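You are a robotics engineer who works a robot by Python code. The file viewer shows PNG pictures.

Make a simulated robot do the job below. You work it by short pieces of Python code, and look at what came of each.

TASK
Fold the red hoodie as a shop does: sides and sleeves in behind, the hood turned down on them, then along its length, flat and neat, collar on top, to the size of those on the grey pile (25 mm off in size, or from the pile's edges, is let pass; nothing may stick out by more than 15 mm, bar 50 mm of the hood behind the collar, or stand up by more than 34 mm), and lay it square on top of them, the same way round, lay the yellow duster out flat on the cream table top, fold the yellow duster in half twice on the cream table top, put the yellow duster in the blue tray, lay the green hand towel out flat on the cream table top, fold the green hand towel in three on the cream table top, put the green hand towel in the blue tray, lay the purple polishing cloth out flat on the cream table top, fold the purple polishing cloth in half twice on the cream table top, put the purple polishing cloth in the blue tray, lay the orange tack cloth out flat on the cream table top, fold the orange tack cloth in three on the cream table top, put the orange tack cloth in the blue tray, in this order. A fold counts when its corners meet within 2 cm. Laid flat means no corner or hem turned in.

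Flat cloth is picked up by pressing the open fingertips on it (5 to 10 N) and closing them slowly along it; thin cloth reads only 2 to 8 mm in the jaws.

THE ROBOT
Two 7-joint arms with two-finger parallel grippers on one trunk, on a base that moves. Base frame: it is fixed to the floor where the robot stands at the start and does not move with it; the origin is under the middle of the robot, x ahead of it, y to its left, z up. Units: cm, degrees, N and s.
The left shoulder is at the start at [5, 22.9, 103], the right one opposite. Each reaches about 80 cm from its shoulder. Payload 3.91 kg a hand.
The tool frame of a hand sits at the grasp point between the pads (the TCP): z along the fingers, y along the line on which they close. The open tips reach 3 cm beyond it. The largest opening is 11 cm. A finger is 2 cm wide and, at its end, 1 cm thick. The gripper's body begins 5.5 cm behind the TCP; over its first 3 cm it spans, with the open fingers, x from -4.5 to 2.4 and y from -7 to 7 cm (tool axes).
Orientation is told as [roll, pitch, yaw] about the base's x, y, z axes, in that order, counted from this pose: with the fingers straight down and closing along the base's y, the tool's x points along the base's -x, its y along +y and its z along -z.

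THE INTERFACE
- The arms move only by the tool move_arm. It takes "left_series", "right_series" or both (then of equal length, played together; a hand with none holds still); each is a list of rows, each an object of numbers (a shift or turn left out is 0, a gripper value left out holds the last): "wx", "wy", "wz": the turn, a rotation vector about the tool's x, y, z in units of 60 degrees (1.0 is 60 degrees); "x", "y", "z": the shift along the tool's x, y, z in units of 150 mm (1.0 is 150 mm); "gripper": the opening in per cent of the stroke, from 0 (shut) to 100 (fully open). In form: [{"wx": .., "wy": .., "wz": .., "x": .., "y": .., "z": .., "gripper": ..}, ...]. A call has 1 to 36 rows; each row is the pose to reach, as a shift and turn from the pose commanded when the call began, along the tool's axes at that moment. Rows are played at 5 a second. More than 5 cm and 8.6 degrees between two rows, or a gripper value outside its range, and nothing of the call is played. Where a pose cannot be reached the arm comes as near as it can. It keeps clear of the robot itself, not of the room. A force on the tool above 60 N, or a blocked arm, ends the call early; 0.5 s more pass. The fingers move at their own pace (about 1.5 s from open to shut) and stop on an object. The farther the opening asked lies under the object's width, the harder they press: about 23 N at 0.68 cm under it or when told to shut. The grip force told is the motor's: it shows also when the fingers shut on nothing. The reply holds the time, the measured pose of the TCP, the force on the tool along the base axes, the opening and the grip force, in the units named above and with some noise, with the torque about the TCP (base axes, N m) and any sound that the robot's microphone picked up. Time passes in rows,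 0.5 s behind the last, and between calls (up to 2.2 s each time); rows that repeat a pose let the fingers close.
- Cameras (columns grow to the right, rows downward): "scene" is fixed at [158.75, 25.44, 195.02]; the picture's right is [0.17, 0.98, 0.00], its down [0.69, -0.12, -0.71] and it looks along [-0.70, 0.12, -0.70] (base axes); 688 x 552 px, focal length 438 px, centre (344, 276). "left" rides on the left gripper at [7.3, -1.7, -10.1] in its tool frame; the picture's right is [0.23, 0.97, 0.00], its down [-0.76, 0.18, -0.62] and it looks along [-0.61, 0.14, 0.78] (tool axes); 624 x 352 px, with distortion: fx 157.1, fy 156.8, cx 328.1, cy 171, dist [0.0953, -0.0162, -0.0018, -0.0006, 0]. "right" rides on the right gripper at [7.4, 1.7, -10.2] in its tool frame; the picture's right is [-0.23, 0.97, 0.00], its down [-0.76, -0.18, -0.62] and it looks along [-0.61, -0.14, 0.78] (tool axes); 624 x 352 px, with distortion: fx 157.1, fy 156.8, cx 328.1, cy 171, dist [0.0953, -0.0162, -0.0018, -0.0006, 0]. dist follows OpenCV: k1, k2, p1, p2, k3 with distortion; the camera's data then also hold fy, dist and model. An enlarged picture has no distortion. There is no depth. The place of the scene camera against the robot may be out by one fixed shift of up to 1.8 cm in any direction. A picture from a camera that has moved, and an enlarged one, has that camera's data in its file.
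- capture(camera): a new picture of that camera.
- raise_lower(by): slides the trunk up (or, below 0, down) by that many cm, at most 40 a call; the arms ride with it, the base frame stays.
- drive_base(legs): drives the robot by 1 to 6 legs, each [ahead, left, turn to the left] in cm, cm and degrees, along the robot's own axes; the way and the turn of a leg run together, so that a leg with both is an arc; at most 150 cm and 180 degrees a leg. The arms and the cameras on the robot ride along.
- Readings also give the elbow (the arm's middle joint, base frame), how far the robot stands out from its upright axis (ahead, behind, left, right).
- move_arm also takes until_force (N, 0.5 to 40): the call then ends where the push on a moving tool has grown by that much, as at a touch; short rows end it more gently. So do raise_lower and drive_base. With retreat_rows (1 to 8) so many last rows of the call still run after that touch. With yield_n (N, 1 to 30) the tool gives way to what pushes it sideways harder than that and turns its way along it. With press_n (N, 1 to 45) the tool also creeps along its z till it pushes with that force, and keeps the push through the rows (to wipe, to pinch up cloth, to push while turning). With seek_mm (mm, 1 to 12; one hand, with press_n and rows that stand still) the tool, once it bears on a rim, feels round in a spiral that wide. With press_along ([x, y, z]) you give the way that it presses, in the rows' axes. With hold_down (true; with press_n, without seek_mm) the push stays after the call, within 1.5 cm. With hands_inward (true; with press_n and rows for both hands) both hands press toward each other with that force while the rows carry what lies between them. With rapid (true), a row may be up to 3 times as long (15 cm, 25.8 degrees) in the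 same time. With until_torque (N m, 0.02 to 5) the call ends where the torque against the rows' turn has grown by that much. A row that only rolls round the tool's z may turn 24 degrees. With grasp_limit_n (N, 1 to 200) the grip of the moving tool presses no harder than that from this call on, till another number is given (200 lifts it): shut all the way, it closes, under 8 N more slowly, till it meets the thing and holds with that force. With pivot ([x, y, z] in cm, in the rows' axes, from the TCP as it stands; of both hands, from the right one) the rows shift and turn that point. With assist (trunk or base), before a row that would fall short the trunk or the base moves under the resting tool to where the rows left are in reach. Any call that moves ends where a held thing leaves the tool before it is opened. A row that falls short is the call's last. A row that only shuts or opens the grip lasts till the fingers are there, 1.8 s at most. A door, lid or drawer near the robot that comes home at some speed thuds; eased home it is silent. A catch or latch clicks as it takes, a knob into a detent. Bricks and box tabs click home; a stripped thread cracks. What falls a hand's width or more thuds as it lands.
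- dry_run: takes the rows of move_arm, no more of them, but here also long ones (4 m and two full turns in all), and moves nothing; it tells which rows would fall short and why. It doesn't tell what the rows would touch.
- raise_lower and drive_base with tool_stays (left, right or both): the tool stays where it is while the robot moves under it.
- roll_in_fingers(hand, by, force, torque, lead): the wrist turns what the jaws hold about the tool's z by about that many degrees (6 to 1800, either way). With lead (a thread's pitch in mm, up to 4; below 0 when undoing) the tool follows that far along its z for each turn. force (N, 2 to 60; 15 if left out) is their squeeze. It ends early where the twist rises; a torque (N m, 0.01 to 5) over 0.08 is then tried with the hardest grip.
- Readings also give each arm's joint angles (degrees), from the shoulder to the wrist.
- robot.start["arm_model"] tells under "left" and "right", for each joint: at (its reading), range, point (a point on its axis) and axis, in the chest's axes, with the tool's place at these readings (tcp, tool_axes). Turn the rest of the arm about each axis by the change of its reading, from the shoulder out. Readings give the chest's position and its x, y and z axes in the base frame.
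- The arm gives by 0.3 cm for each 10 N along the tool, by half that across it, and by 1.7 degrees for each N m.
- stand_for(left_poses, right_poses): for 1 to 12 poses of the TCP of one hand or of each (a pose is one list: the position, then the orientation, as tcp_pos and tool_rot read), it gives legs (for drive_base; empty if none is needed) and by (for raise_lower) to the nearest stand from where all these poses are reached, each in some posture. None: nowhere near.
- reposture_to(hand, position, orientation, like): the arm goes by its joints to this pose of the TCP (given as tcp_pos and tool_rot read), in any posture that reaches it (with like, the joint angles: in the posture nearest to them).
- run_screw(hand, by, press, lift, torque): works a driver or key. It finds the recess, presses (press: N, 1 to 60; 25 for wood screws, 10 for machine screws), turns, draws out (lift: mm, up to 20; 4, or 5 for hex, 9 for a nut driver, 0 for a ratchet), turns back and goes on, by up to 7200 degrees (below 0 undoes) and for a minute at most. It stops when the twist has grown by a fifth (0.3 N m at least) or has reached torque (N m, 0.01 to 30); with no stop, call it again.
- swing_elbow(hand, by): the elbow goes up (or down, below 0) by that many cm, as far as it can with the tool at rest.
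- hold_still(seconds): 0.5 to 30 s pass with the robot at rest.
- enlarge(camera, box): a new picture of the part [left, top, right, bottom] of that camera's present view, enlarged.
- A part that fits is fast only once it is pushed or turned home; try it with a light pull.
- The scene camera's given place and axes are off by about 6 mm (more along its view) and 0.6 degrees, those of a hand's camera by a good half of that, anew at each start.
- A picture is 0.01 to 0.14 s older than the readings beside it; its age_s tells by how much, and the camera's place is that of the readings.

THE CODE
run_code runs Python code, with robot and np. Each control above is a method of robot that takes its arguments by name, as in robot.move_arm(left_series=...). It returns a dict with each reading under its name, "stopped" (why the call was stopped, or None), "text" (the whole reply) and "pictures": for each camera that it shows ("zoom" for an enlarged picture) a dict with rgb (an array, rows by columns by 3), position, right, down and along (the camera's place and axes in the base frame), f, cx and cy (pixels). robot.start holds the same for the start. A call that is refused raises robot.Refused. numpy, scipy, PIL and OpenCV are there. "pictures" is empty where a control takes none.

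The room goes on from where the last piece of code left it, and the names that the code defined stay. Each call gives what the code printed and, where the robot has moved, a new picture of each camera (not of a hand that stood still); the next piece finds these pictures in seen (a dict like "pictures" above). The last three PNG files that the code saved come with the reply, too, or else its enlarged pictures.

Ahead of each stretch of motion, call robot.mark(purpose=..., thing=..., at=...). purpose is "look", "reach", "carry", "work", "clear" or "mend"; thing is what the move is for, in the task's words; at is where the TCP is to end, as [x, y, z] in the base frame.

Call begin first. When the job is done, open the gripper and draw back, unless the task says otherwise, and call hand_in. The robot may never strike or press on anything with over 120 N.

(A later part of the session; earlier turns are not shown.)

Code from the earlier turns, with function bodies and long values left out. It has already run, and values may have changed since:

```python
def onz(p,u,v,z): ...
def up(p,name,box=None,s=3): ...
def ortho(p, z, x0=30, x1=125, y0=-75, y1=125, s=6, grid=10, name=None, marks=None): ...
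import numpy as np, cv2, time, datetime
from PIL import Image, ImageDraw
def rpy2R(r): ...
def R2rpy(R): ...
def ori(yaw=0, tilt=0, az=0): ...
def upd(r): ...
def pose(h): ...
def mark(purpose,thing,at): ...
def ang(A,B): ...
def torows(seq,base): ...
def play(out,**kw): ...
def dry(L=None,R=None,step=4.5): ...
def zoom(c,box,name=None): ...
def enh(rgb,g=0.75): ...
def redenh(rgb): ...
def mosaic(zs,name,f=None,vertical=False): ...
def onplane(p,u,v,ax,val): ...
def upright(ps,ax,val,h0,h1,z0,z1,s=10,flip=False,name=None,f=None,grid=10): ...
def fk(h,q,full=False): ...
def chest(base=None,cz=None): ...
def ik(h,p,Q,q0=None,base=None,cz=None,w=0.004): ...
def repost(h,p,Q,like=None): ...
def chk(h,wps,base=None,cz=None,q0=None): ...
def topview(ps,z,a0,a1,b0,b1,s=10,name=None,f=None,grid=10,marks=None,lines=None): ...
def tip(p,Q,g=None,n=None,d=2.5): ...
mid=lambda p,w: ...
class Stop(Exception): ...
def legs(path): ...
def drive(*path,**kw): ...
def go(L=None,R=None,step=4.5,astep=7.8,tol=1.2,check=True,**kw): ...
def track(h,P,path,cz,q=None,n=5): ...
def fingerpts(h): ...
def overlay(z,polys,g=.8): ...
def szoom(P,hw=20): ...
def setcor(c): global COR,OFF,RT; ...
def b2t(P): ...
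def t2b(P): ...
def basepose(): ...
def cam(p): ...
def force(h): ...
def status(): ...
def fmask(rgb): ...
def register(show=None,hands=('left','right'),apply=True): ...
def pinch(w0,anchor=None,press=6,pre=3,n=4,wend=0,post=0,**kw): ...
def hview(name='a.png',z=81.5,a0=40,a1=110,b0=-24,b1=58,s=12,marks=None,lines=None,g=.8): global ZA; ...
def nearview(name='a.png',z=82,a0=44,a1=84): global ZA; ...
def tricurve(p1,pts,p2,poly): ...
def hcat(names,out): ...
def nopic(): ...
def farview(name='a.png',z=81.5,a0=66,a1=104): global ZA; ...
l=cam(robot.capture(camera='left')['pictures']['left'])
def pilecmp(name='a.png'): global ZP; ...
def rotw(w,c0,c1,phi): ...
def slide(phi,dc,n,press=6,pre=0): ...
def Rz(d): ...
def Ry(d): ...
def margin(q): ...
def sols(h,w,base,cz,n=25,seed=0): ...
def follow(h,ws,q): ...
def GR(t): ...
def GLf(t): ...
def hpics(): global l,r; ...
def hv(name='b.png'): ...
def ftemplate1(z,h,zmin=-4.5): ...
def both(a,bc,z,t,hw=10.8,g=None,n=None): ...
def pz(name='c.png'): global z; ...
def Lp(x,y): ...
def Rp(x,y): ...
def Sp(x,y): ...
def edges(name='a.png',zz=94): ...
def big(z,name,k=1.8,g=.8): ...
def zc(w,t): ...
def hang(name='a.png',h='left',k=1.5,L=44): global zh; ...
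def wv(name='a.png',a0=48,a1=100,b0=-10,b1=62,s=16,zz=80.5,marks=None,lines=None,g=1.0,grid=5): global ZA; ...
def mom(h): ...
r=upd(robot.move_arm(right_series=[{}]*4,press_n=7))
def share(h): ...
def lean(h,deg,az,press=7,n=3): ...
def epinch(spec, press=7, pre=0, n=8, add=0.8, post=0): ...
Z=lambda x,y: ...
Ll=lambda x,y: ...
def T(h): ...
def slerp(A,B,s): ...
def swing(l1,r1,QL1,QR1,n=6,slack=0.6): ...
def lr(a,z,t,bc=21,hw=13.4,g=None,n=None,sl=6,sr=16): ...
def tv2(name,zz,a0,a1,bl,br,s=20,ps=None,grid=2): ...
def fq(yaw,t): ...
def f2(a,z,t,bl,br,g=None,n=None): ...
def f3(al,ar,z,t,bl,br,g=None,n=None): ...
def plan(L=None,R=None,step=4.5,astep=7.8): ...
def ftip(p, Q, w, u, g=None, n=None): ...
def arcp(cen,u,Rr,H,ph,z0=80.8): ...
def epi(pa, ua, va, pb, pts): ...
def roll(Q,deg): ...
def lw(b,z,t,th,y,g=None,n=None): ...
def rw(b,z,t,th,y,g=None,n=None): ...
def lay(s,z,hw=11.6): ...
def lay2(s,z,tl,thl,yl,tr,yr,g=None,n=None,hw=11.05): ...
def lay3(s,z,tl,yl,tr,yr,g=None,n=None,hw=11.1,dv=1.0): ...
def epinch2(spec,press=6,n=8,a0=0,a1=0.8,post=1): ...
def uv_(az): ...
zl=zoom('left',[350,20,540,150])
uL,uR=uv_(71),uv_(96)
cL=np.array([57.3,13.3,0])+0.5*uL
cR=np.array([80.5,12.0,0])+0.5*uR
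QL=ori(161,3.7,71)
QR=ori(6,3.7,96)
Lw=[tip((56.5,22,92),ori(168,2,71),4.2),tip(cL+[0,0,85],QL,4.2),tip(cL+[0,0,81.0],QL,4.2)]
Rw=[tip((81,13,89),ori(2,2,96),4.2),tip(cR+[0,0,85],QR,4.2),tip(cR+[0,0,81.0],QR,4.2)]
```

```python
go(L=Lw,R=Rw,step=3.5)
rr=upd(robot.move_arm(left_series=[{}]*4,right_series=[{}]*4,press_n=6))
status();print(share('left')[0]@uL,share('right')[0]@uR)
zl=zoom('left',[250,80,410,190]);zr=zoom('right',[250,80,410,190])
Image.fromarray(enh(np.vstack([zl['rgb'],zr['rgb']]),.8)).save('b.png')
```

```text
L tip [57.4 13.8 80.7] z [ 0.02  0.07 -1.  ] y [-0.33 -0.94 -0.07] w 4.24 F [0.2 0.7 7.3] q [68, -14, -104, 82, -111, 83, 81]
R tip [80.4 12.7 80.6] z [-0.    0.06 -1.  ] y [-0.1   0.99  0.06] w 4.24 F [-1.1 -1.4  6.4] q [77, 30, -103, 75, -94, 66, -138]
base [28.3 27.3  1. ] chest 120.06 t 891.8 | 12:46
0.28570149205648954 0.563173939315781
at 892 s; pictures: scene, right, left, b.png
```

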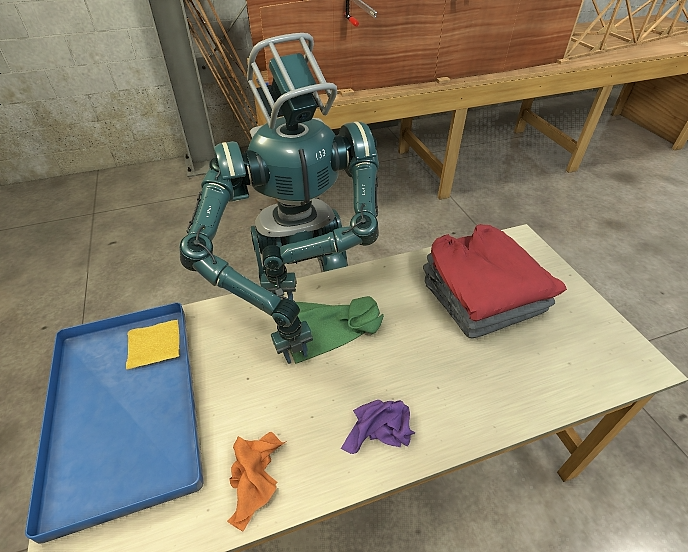

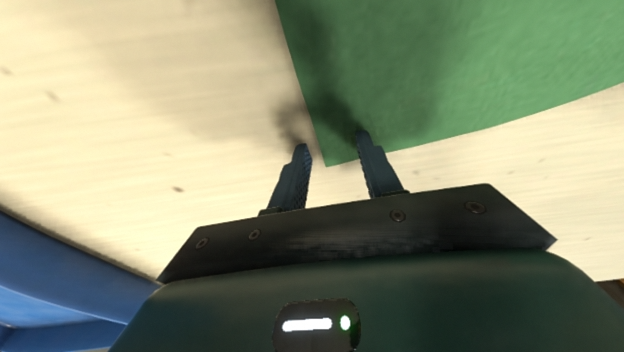

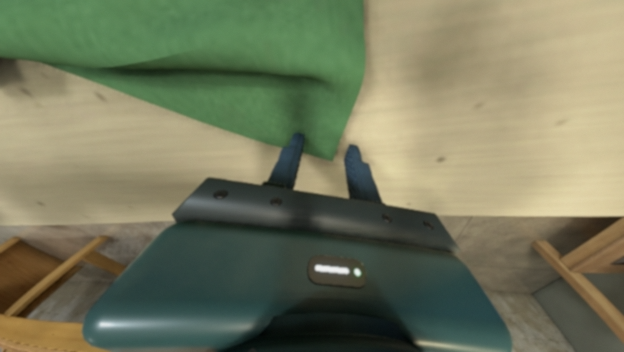

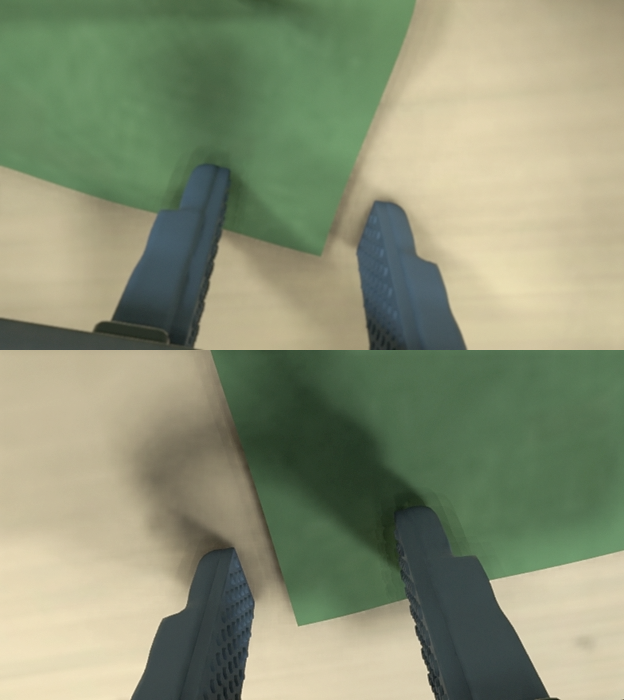

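```python
rr=epinch2({'left':(4.2,uL),'right':(4.2,uR)},press=6,n=9,a0=0,a1=0.5,post=2);status()
pl,pr=T('left'),T('right')
go(L=[tip(pl+[0,1,4.5],ori(168,0,0),0)],R=[tip(pr+[0,1,4.5],ori(0,0,0),0)],step=2.5);status()
zl=zoom('left',[250,80,410,190]);zr=zoom('right',[250,80,410,190])
Image.fromarray(enh(np.vstack([zl['rgb'],zr['rgb']]),.8)).save('b.png')
zb=szoom([80,15,84],16);big(zb,'a.png',1.2,.75)
```

```text
L tip [57.9 15.6 80.8] z [ 0.02  0.06 -1.  ] y [-0.33 -0.94 -0.07] w 0.63 F [-0.3 -1.7  5.8] q [69, -11, -104, 86, -112, 83, 81]
R tip [80.2 14.5 80.7] z [-0.    0.07 -1.  ] y [-0.1   0.99  0.07] w 0.53 F [ 0.3 -1.2  5.4] q [77, 28, -102, 75, -94, 66, -136]
base [28.3 27.3  1. ] chest 120.03 t 894.2 | 12:47
L tip [58.1 16.8 85. ] z [-0.  0. -1.] y [-0.21 -0.98 -0.  ] w 0.54 F [ 0.6  0.4 -1.1] q [71, -5, -99, 94, -109, 85, 89]
R tip [80.2 15.6 85.1] z [-0.  0. -1.] y [-0.  1.  0.] w 0.48 F [-0.  -1.  -0.4] q [82, 26, -102, 78, -94, 73, -126]
base [28.3 27.3  1. ] chest 120.08 t 895.1 | 12:47
at 895 s; pictures: scene, right, left, b.png, a.png
```

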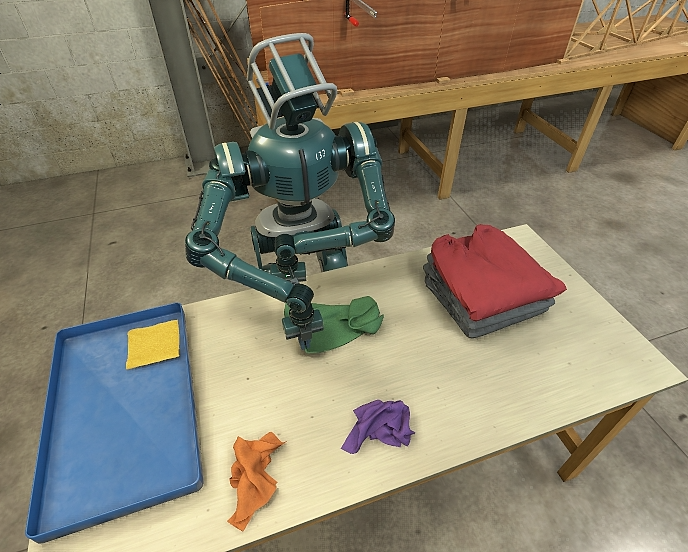

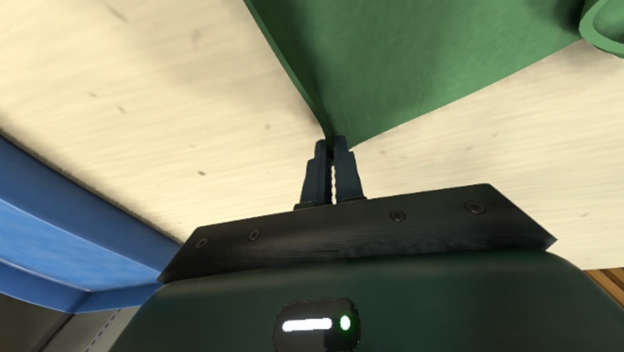

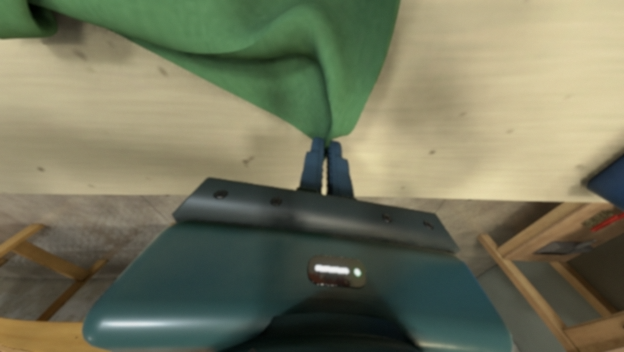

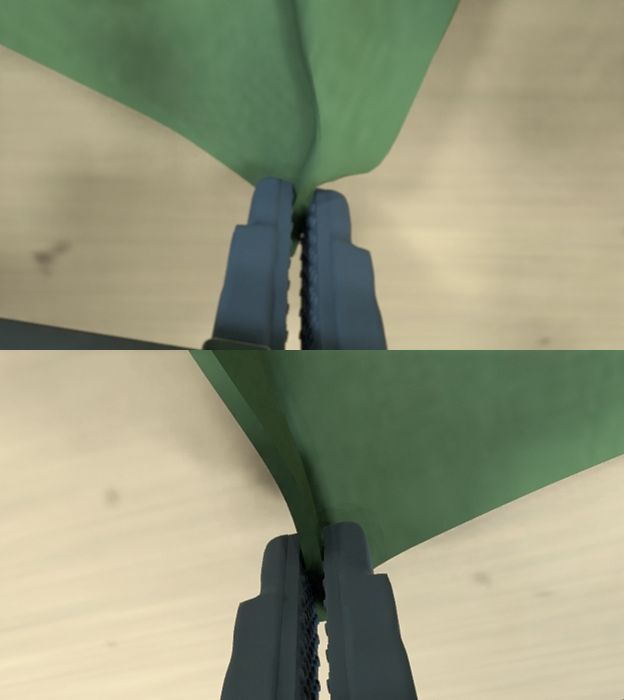

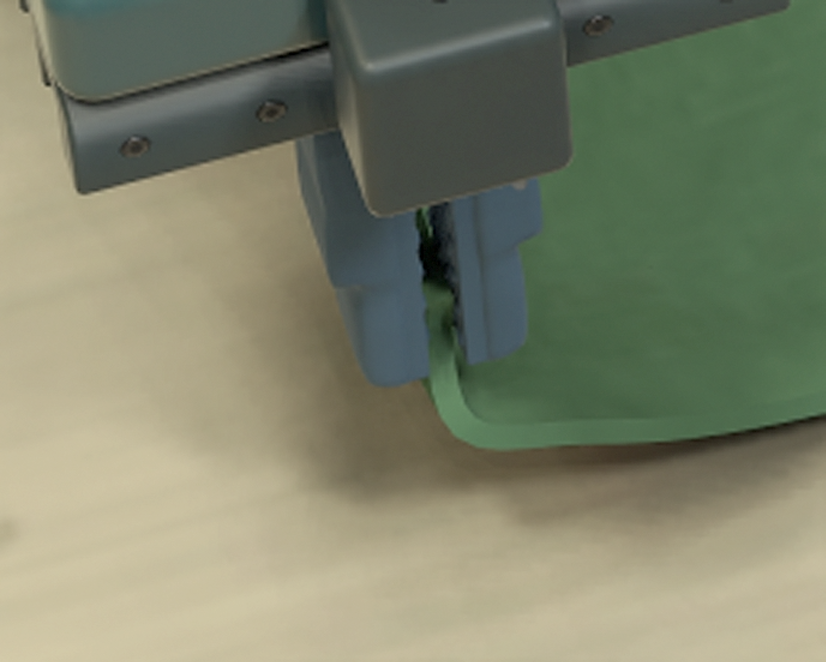

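```python
def hem2(c,az,d,t,yl=None,yr=None,g=None,n=None,sl=5,sr=5):
    u=uv_(az);c=np.array(c,float);R_=Rz(az-90)
    QL=R_@Ry(-t)@ori(90 if yl is None else yl,sl,-90);QR=R_@Ry(-t)@ori(-90 if yr is None else yr,sr,90)
    return tip(c+u*d/2,QL,g,n),tip(c-u*d/2,QR,g,n)
W=[hem2((69.5,21,95),165,23,0,sl=3,sr=3),hem2((71,26,106),145,23.5,8),hem2((74,27,117),120,23.7,18),hem2((80,25,126),100,23.8,26),hem2((87,22,129),90,23.8,32)]
chk('left',[w[0] for w in W]);chk('right',[w[1] for w in W]);print(dry(L=[w[0] for w in W],R=[w[1] for w in W])['text'])
go(L=[w[0] for w in W],R=[w[1] for w in W],step=3.4,astep=6);status()
for i in range(3): zb=szoom([87,22,106],66)
big(zb,'a.png',1.5,.8)
```

```text
l [58. 24. 97.] [  81    9  -90  116 -101   93   91] err 0.0 elbow [ 64.  54. 115.]
l [ 61.  33. 108.] [ 93  22 -78 124 -88 104  65] err 0.0 elbow [ 62.  61. 122.]
l [ 67.  37. 119.] [104  29 -70 115 -86 112  24] err 0.0 elbow [ 60.  64. 127.]
l [ 77.  37. 128.] [111  25 -70  92 -94 107 -16] err 0.0 elbow [ 60.  62. 131.]
l [ 86.  34. 131.] [ 112   16  -72   69 -101   96  -39] err 0.0 elbow [ 61.  57. 132.]
r [81. 18. 97.] [  90   24  -97   79  -85   84 -110] err 0.0 elbow [ 63.  -6. 120.]
r [ 81.  19. 108.] [ 99  28 -90  83 -78  87 -89] err 0.0 elbow [ 62.  -8. 124.]
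r [ 79.  16. 119.] [110  37 -86  92 -77  87 -62] err 0.0 elbow [ 59. -12. 129.]
r [ 81.  13. 128.] [119  37 -85  87 -81  91 -47] err 0.0 elbow [ 57. -12. 133.]
r [ 86.  10. 131.] [121  35 -87  78 -88  89 -46] err 0.0 elbow [ 57. -11. 134.]
dry 17 rows: every row is in reach
every row is in reach
L tip [ 86.6  33.7 129.1] z [ 0.53 -0.08 -0.85] y [-0.85  0.   -0.53] w 0.48 F [-0.6 -0.5 -0.5] q [118, 16, -82, 68, -93, 91, -39]
R tip [ 86.9   9.9 128.9] z [ 0.53  0.09 -0.84] y [ 0.85 -0.    0.53] w 0.43 F [ 0.9  0.3 -0.2] q [120, 35, -86, 78, -89, 89, -46]
base [28.3 27.3  1. ] chest 120.13 t 899.8 | 12:47
at 901 s; pictures: scene, right, left, a.png
```

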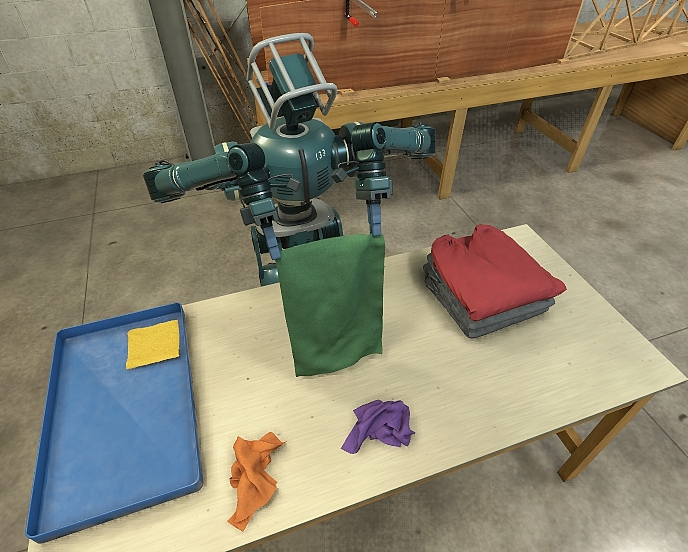

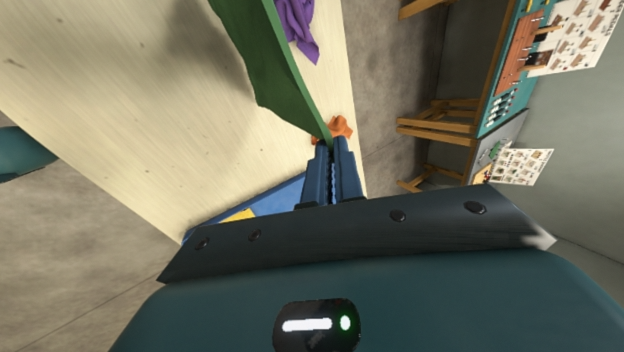

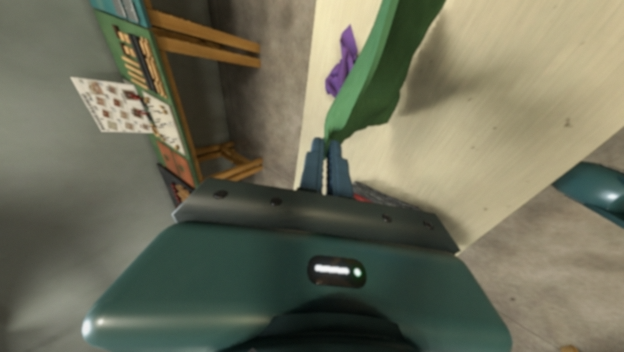

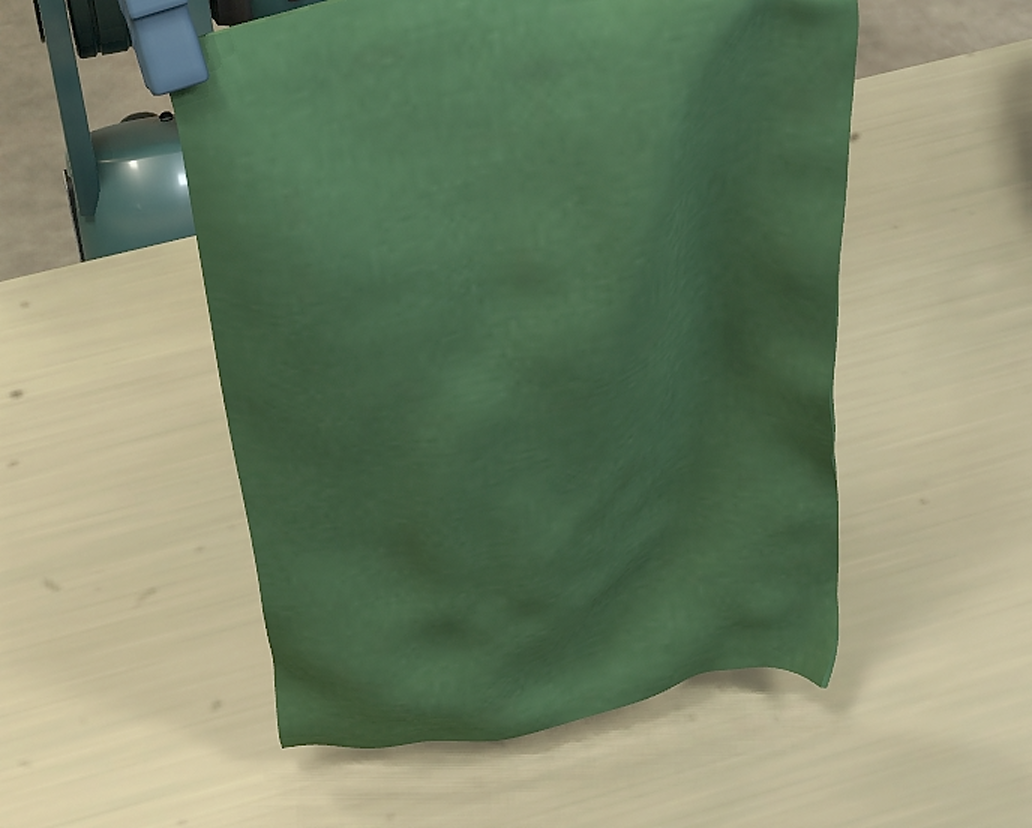

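```python
mark('work','green hand towel',[68,37,84.5])
W=[hem2((89,24.5,127.5),90,23.8,33),hem2((88.5,25,125.4),90,23.8,32),hem2((83.5,25,124),90,23.8,29),hem2((77.5,25,120.5),90,23.8,25),hem2((69.5,25,112.5),90,23.8,17),hem2((62,25,103.5),90,23.8,9)]
W2=[hem2((55,25,94),90,23.8,0),hem2((60,25,92),90,23.8,-10),hem2((65,25,87.5),90,23.8,-20),hem2((68,25,82.5),90,23.8,-28)]
chk('left',[w[0] for w in W+W2]);chk('right',[w[1] for w in W+W2]);print(dry(L=[w[0] for w in W+W2],R=[w[1] for w in W+W2])['text'])
go(L=[w[0] for w in W],R=[w[1] for w in W],step=3,astep=6);status()
wv('a.png',56,98,0,50,s=19,zz=80.5,g=.8,grid=5);
```

```text
l [ 88.  37. 130.] [116  20 -82  70 -95  88 -42] err 0.0 elbow [ 60.  59. 133.]
l [ 87.  37. 128.] [114  22 -83  74 -95  87 -40] err 0.0 elbow [ 60.  61. 132.]
l [ 82.  37. 126.] [114  27 -82  86 -92  91 -32] err 0.0 elbow [ 59.  63. 132.]
l [ 76.  37. 123.] [113  32 -82 101 -88  92 -22] err 0.0 elbow [ 58.  66. 131.]
l [ 69.  37. 115.] [108  37 -84 118 -85  90 -10] err 0.0 elbow [ 57.  68. 128.]
l [ 62.  37. 106.] [100  39 -90 132 -89  85   2] err 0.0 elbow [ 58.  69. 124.]
l [55. 37. 96.] [  87   38  -99  139 -100   79   10] err 0.0 elbow [ 58.  68. 119.]
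l [60. 37. 94.] [ 84  38 -98 121 -89  79  -8] err 0.0 elbow [ 58.  68. 117.]
l [66. 37. 90.] [ 78  32 -97  99 -82  82 -24] err 0.0 elbow [ 60.  65. 114.]
l [69. 37. 85.] [ 72  24 -98  78 -78  85 -38] err 0.0 elbow [ 61.  61. 111.]
r [ 88.  12. 130.] [118  31 -87  76 -91  87 -45] err 0.0 elbow [ 58.  -9. 133.]
r [ 87.  13. 128.] [117  32 -87  79 -91  86 -42] err 0.0 elbow [ 59. -10. 133.]
r [ 82.  13. 126.] [118  37 -87  91 -88  89 -35] err 0.0 elbow [ 57. -12. 132.]
r [ 76.  13. 123.] [117  43 -87 105 -85  90 -27] err 0.0 elbow [ 56. -15. 131.]
r [ 69.  13. 115.] [113  49 -89 123 -83  88 -15] err 0.0 elbow [ 54. -17. 129.]
r [ 62.  13. 106.] [105  52 -95 137 -87  82  -5] err 0.0 elbow [ 54. -18. 125.]
r [55. 13. 96.] [  92   51 -104  141  -98   76    1] err 1.3 elbow [ 55. -18. 120.]
r [60. 13. 94.] [  89   49 -103  126  -88   76  -13] err 0.0 elbow [ 56. -17. 119.]
r [66. 13. 90.] [  82   41 -103  103  -80   79  -29] err 0.0 elbow [ 59. -14. 116.]
r [69. 13. 85.] [  75   33 -103   83  -75   82  -41] err 0.0 elbow [ 60. -10. 113.]
dry 21 rows: every row is in reach
every row is in reach
L tip [ 62.3  36.8 103.4] z [ 0.16 -0.09 -0.98] y [-0.99 -0.   -0.16] w 0.48 F [ 0.1  0.3 -1.2] q [100, 39, -90, 131, -90, 85, 1]
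R tip [ 62.1  13.3 103.6] z [ 0.16  0.09 -0.98] y [ 0.99 -0.01  0.16] w 0.42 F [-0.1 -0.3 -0.5] q [106, 52, -96, 136, -87, 82, -5]
base [28.3 27.3  1. ] chest 120.1 t 907.6 | 12:48
at 909 s; pictures: scene, right, left, a.png
```

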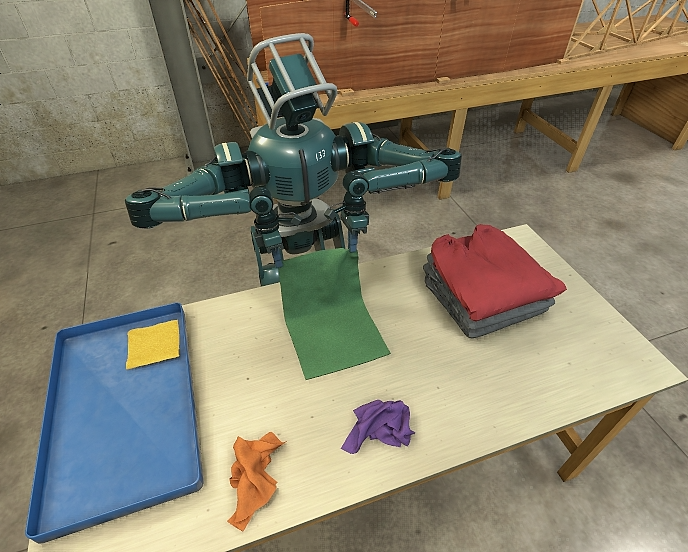

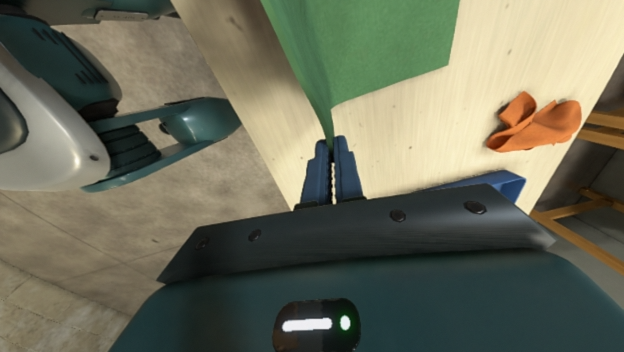

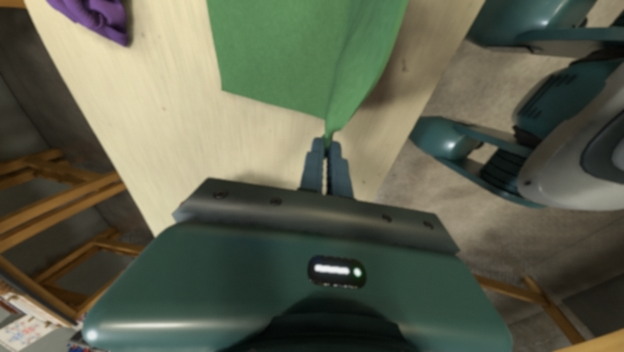

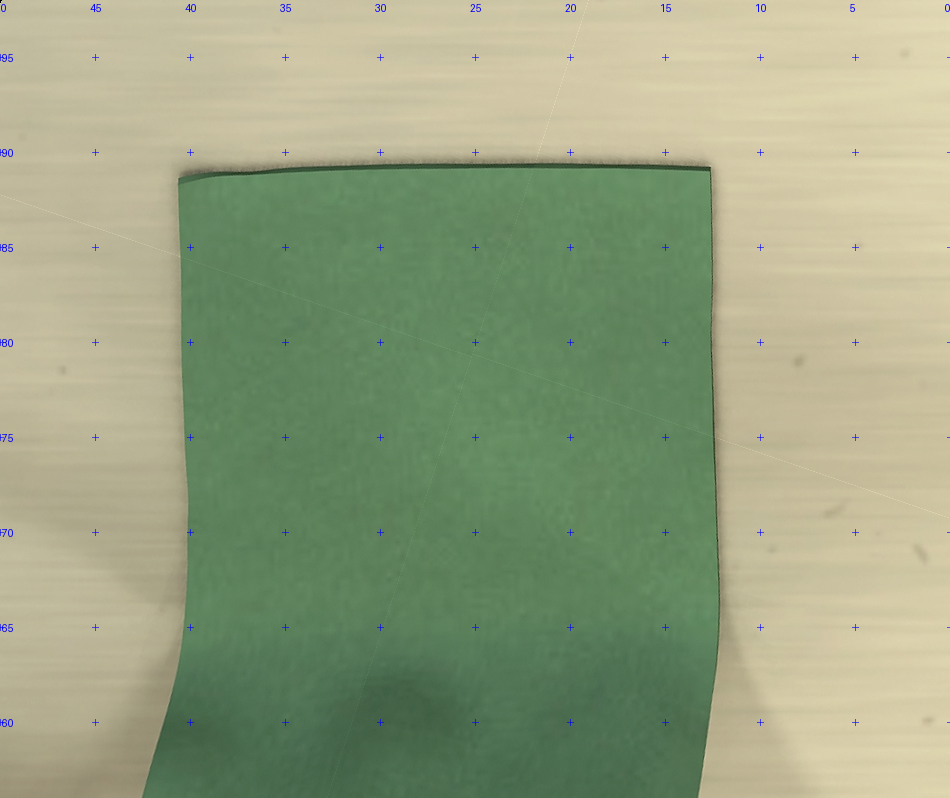

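```python
hpics();print(onz(l,222,90,80.5),onz(r,450,66,80.5))
W2=[hem2((56.3,25.4,95),90,23.8,0),hem2((57.5,25.5,92.8),90,23.8,-6),hem2((61.5,25.5,91),90,23.8,-14),hem2((65.5,25.5,86.5),90,23.8,-22)]
print(dry(L=[w[0] for w in W2],R=[w[1] for w in W2])['text'])
go(L=[w[0] for w in W2],R=[w[1] for w in W2],step=3,astep=6);status()
hpics();tv2('b.png',80.5,52,92,(30,48),(4,22),s=22)
zb=szoom([68,25,84],34);big(zb,'a.png',1.5,.8)
```

```text
[88.19560119 40.90308578 80.5       ] [90.441395   12.94816101 80.5       ]
dry 8 rows: every row is in reach
every row is in reach
L tip [65.5 37.5 86.6] z [-0.38 -0.09 -0.92] y [-0.92  0.    0.38] w 0.48 F [ 0.1  0.9 -0.6] q [78, 30, -99, 94, -79, 82, -29]
R tip [65.4 13.6 86.5] z [-0.38  0.09 -0.92] y [ 0.93  0.01 -0.38] w 0.42 F [ 0.1 -0.3 -0.2] q [82, 38, -105, 98, -77, 78, -32]
base [28.3 27.3  1. ] chest 120.2 t 912.0 | 12:49
at 912 s; pictures: scene, right, left, b.png, a.png
```

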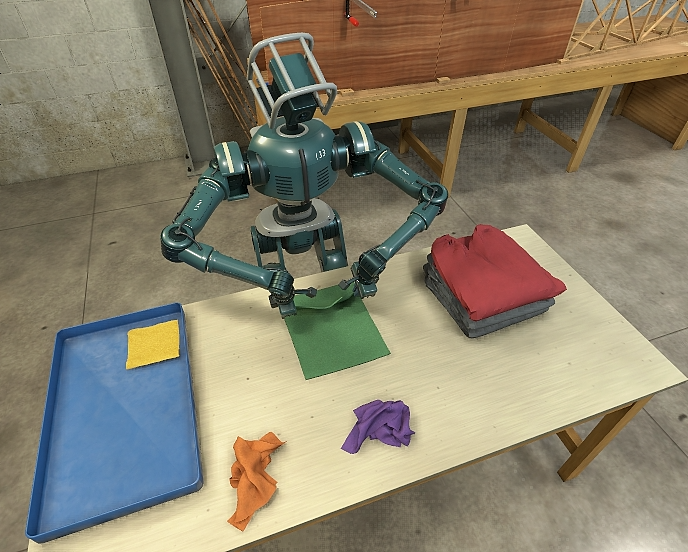

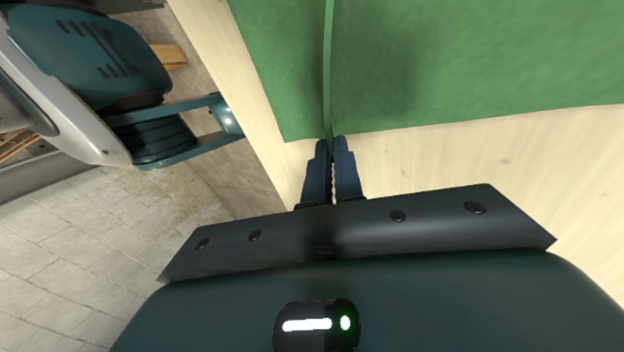

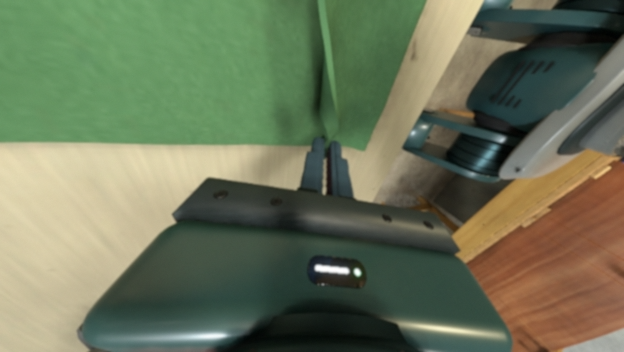

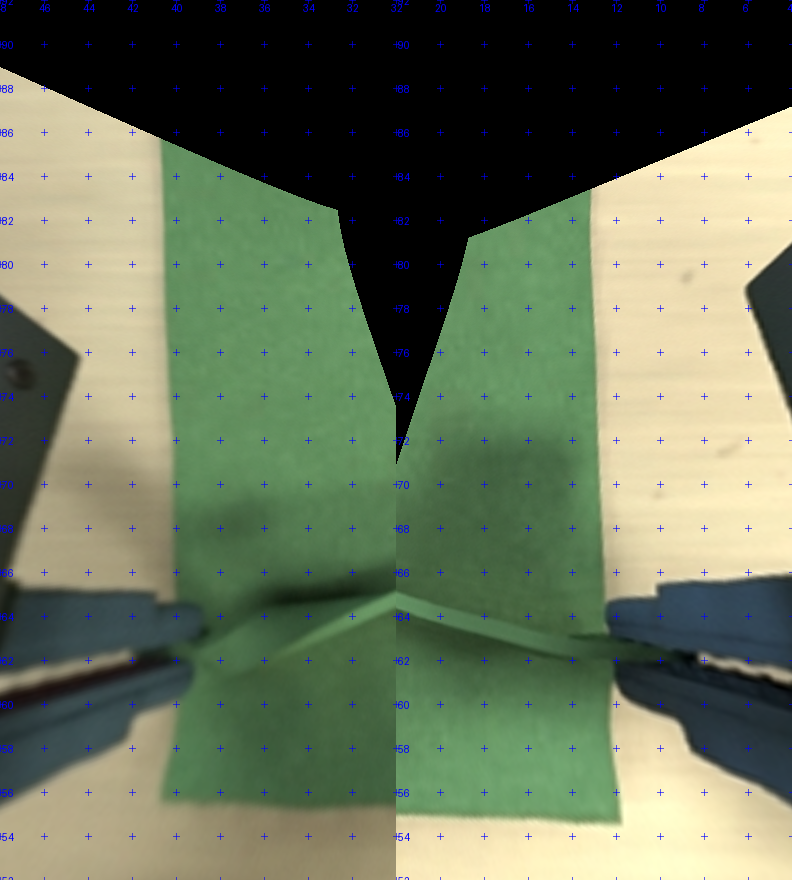

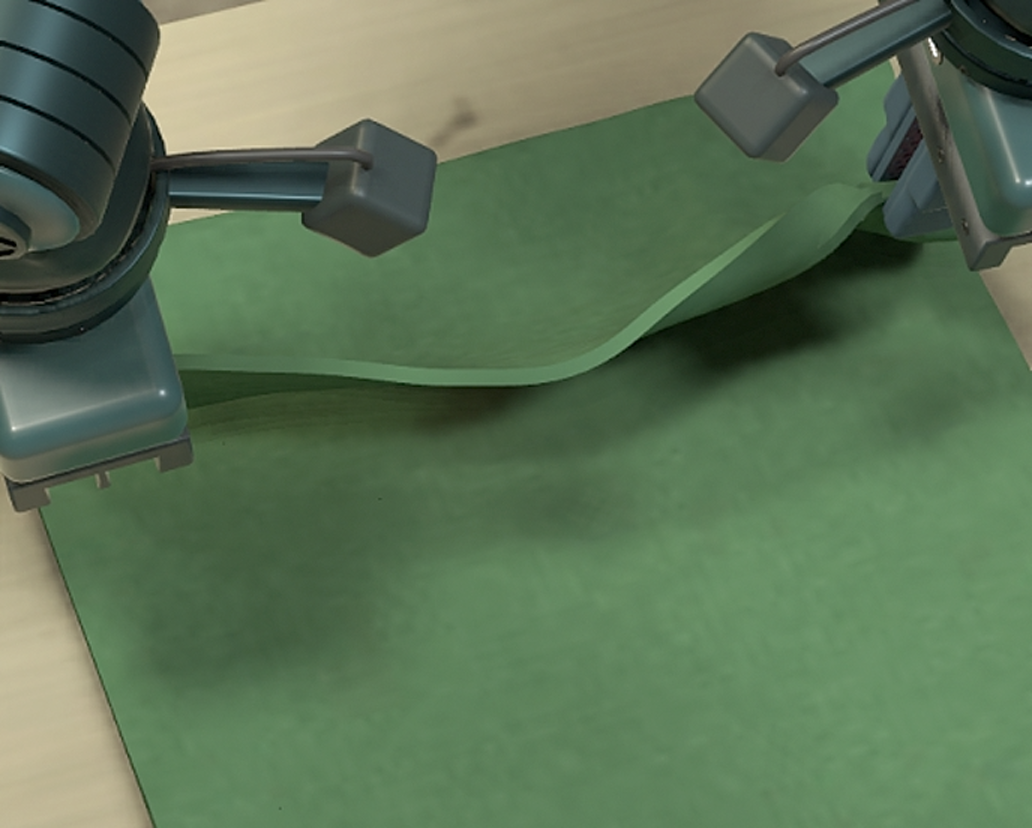

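```python
def h2(al,ar,z,t,bl,br,g=None,n=None,sl=5,sr=5): return tip((al,bl,z),Ry(-t)@ori(90,sl,-90),g,n),tip((ar,br,z),Ry(-t)@ori(-90,sr,90),g,n)
def run2(W,**kw): return go(L=[w[0] for w in W],R=[w[1] for w in W],**kw)
run2([h2(68.2,68.7,84,-26,37.7,13.8),h2(69.7,70.4,82.2,-28,37.8,13.9)],step=2.2)
mark('clear','green hand towel',[80,38,92])
run2([h2(70.5,71.2,82.2,-16,37.8,13.9,2.2,3,3,3),h2(72.3,73,81.75,0,38.0,13.9,2.4,3,0,0),h2(75,75.5,81.75,3,38.2,13.9,2.4,2,0,0),h2(79,79,90,2,38.5,14.3,3.6,None,0,0)],step=3.2);status()
hpics();tv2('b.png',80.7,52,92,(30,48),(4,22),s=22)
zb=szoom([68,25,82],34);big(zb,'a.png',1.5,.8)
```

```text
L tip [78.8 38.5 90.3] z [ 0.04  0.   -1.  ] y [-1.   -0.   -0.04] w 3.56 F [ 0.2 -0.2  0.5] q [87, 26, -101, 85, -94, 77, -30]
R tip [79.  14.2 90. ] z [ 0.04  0.01 -1.  ] y [ 1.   -0.    0.04] w 3.63 F [-0.9  0.2 -0.3] q [90, 31, -105, 88, -92, 73, -31]
base [28.3 27.3  1. ] chest 120.2 t 916.0 | 12:49
at 916 s; pictures: scene, right, left, b.png, a.png
```

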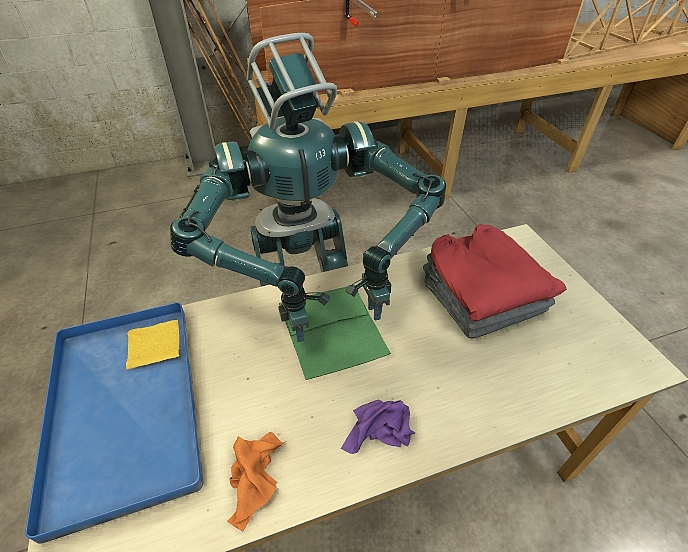

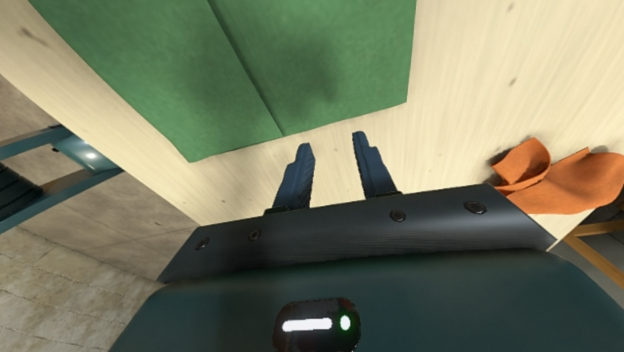

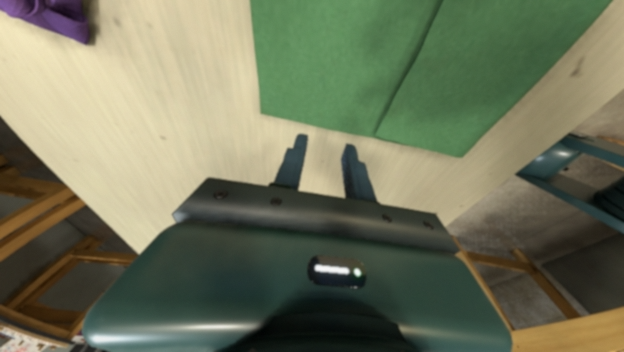

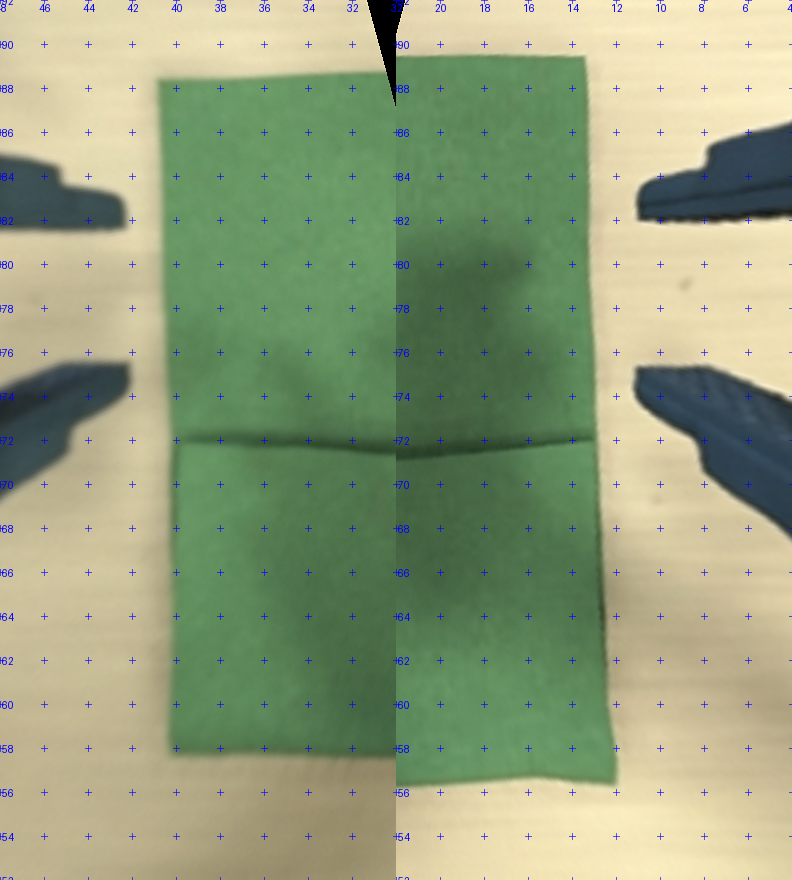

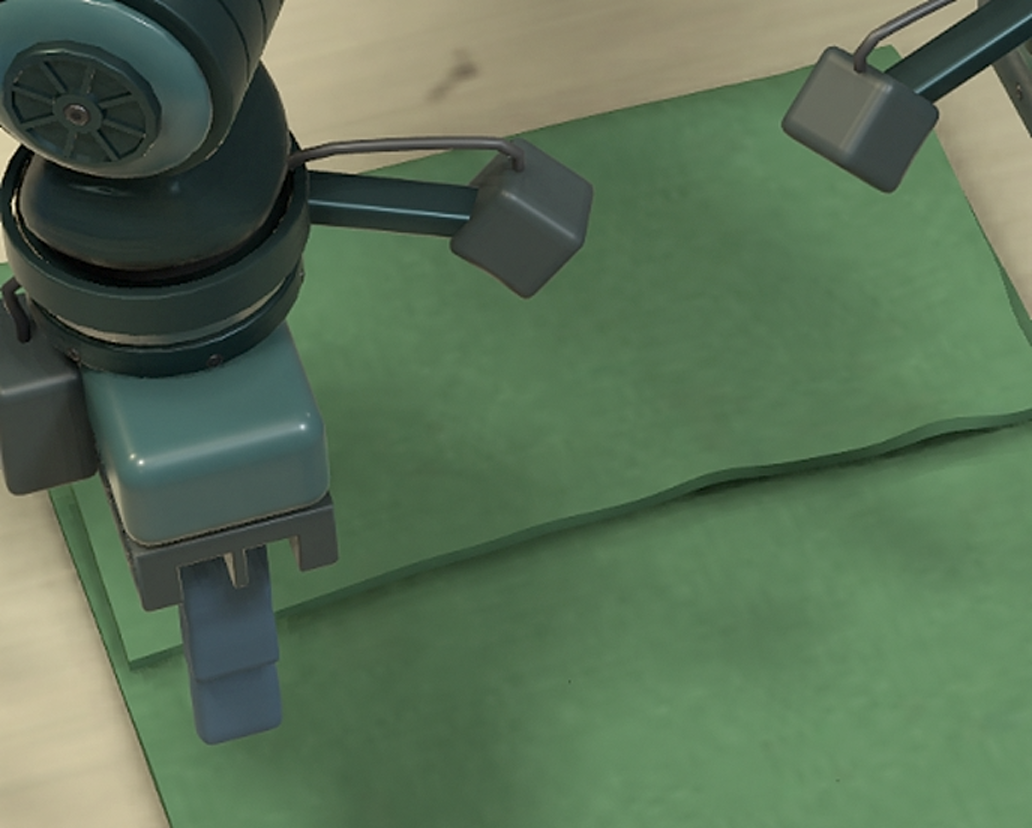

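```python
wv('a.png',52,94,6,46,s=22,zz=80.7,g=.8,grid=2);
```

```text
at 916 s; pictures: a.png
```

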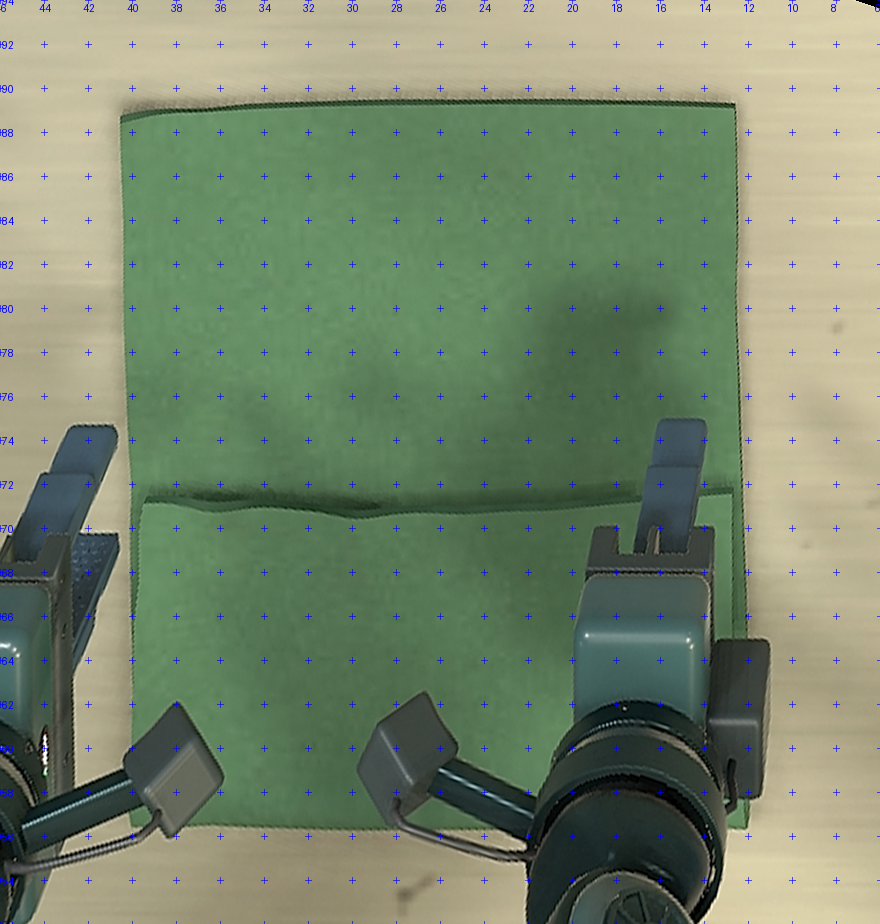

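```python
mark('reach','green hand towel',[88,38.9,83.3])
run2([h2(88.0,88.85,86.3,-3.7,38.9,15.1,4.2,None,0,0)],step=3.5)
rr=upd(robot.raise_lower(by=-4.5));print(rr['stopped'])
run2([h2(88.0,88.85,81.0,-3.7,38.9,15.1,4.2,None,0,0)],step=3)
rr=upd(robot.move_arm(left_series=[{}]*4,right_series=[{}]*4,press_n=6))
status();print(share('left')[0],share('right')[0])
zl=zoom('left',[250,80,410,190]);zr=zoom('right',[250,80,410,190])
Image.fromarray(enh(np.vstack([zl['rgb'],zr['rgb']]),.8)).save('b.png')
```

```text
None
L tip [88.1 39.  80.6] z [-0.07 -0.   -1.  ] y [-1.    0.    0.07] w 4.17 F [0.6 1.2 5.7] q [78, 4, -98, 32, -87, 79, -62]
R tip [88.9 15.1 80.7] z [-0.07  0.   -1.  ] y [ 1.   -0.   -0.07] w 4.24 F [-2.3  0.6  7.3] q [80, 7, -102, 34, -83, 78, -62]
base [28.3 27.3  1. ] chest 115.79 t 920.4 | 12:50
[-0.79 -0.56  0.05] [ 1.05 -0.24 -0.07]
at 920 s; pictures: scene, right, left, b.png
```

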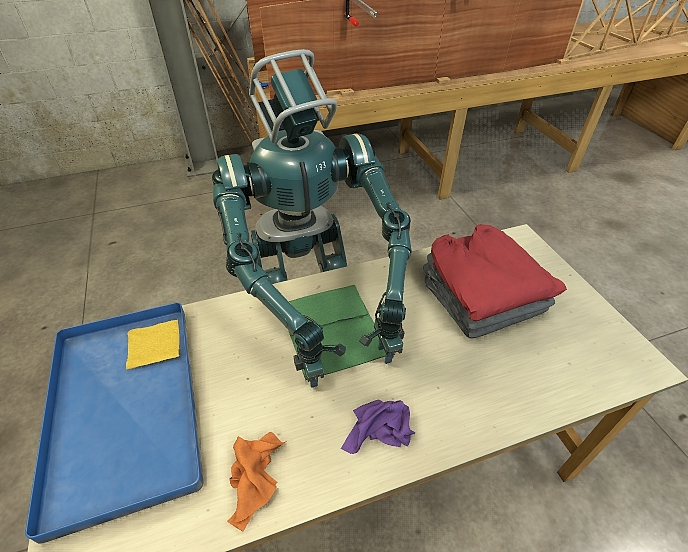

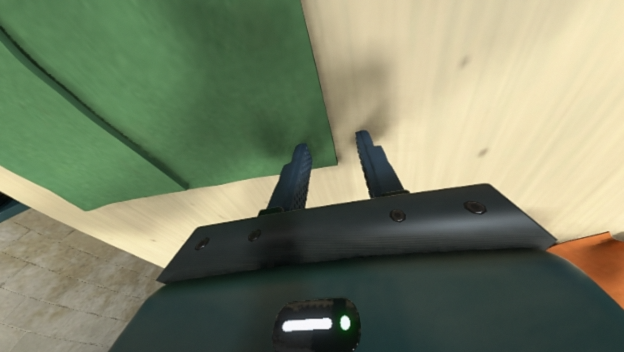

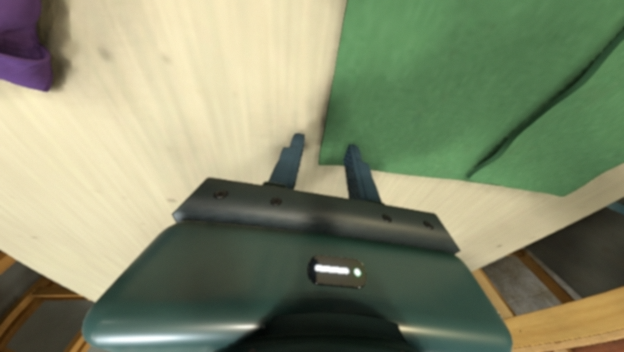

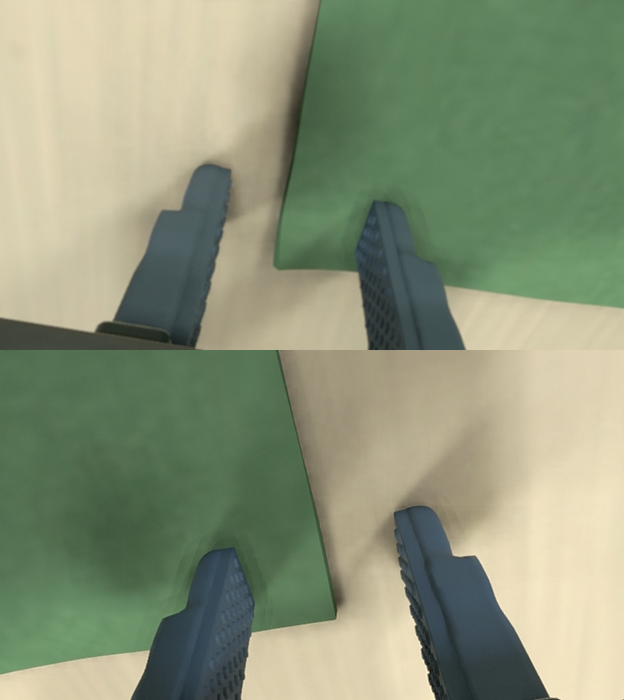

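```python
mark('work','green hand towel',[59.5,38,85])
rr=epinch2({'left':(4.2,(-1,0,0)),'right':(4.2,(-1,0,0))},press=6,n=9,a0=0,a1=0.8,post=2);status()
pl,pr=T('left'),T('right')
run2([h2(pl[0]-0.7,pr[0]-0.7,84.5,0,38.9,15.1,0,None,0,0)],step=2.5);status()
zl=zoom('left',[250,80,410,190]);zr=zoom('right',[250,80,410,190])
Image.fromarray(enh(np.vstack([zl['rgb'],zr['rgb']]),.8)).save('b.png')
zb=szoom([86,27,84],36);big(zb,'a.png',1.5,.75)
```

```text
L tip [86.3 39.  80.9] z [-0.08 -0.   -1.  ] y [-1.    0.01  0.08] w 0.75 F [ 1.3 -0.4  5.5] q [79, 9, -98, 44, -88, 79, -56]
R tip [87.1 15.1 81. ] z [-0.07  0.   -1.  ] y [ 1.   -0.   -0.07] w 0.77 F [1.3 0.3 5.7] q [81, 12, -103, 46, -83, 77, -56]
base [28.3 27.3  1. ] chest 115.78 t 922.8 | 12:51
L tip [85.5 38.9 84.2] z [-0.01 -0.   -1.  ] y [-1.   -0.    0.01] w 0.26 F [ 0.3 -0.3  0. ] q [83, 15, -98, 58, -90, 78, -48]
R tip [86.  15.1 84.1] z [-0.01 -0.   -1.  ] y [ 1.    0.01 -0.01] w 0.36 F [0.5 0.1 0.3] q [86, 19, -103, 60, -86, 76, -48]
base [28.3 27.3  1. ] chest 115.73 t 923.9 | 12:51
at 924 s; pictures: scene, right, left, b.png, a.png
```

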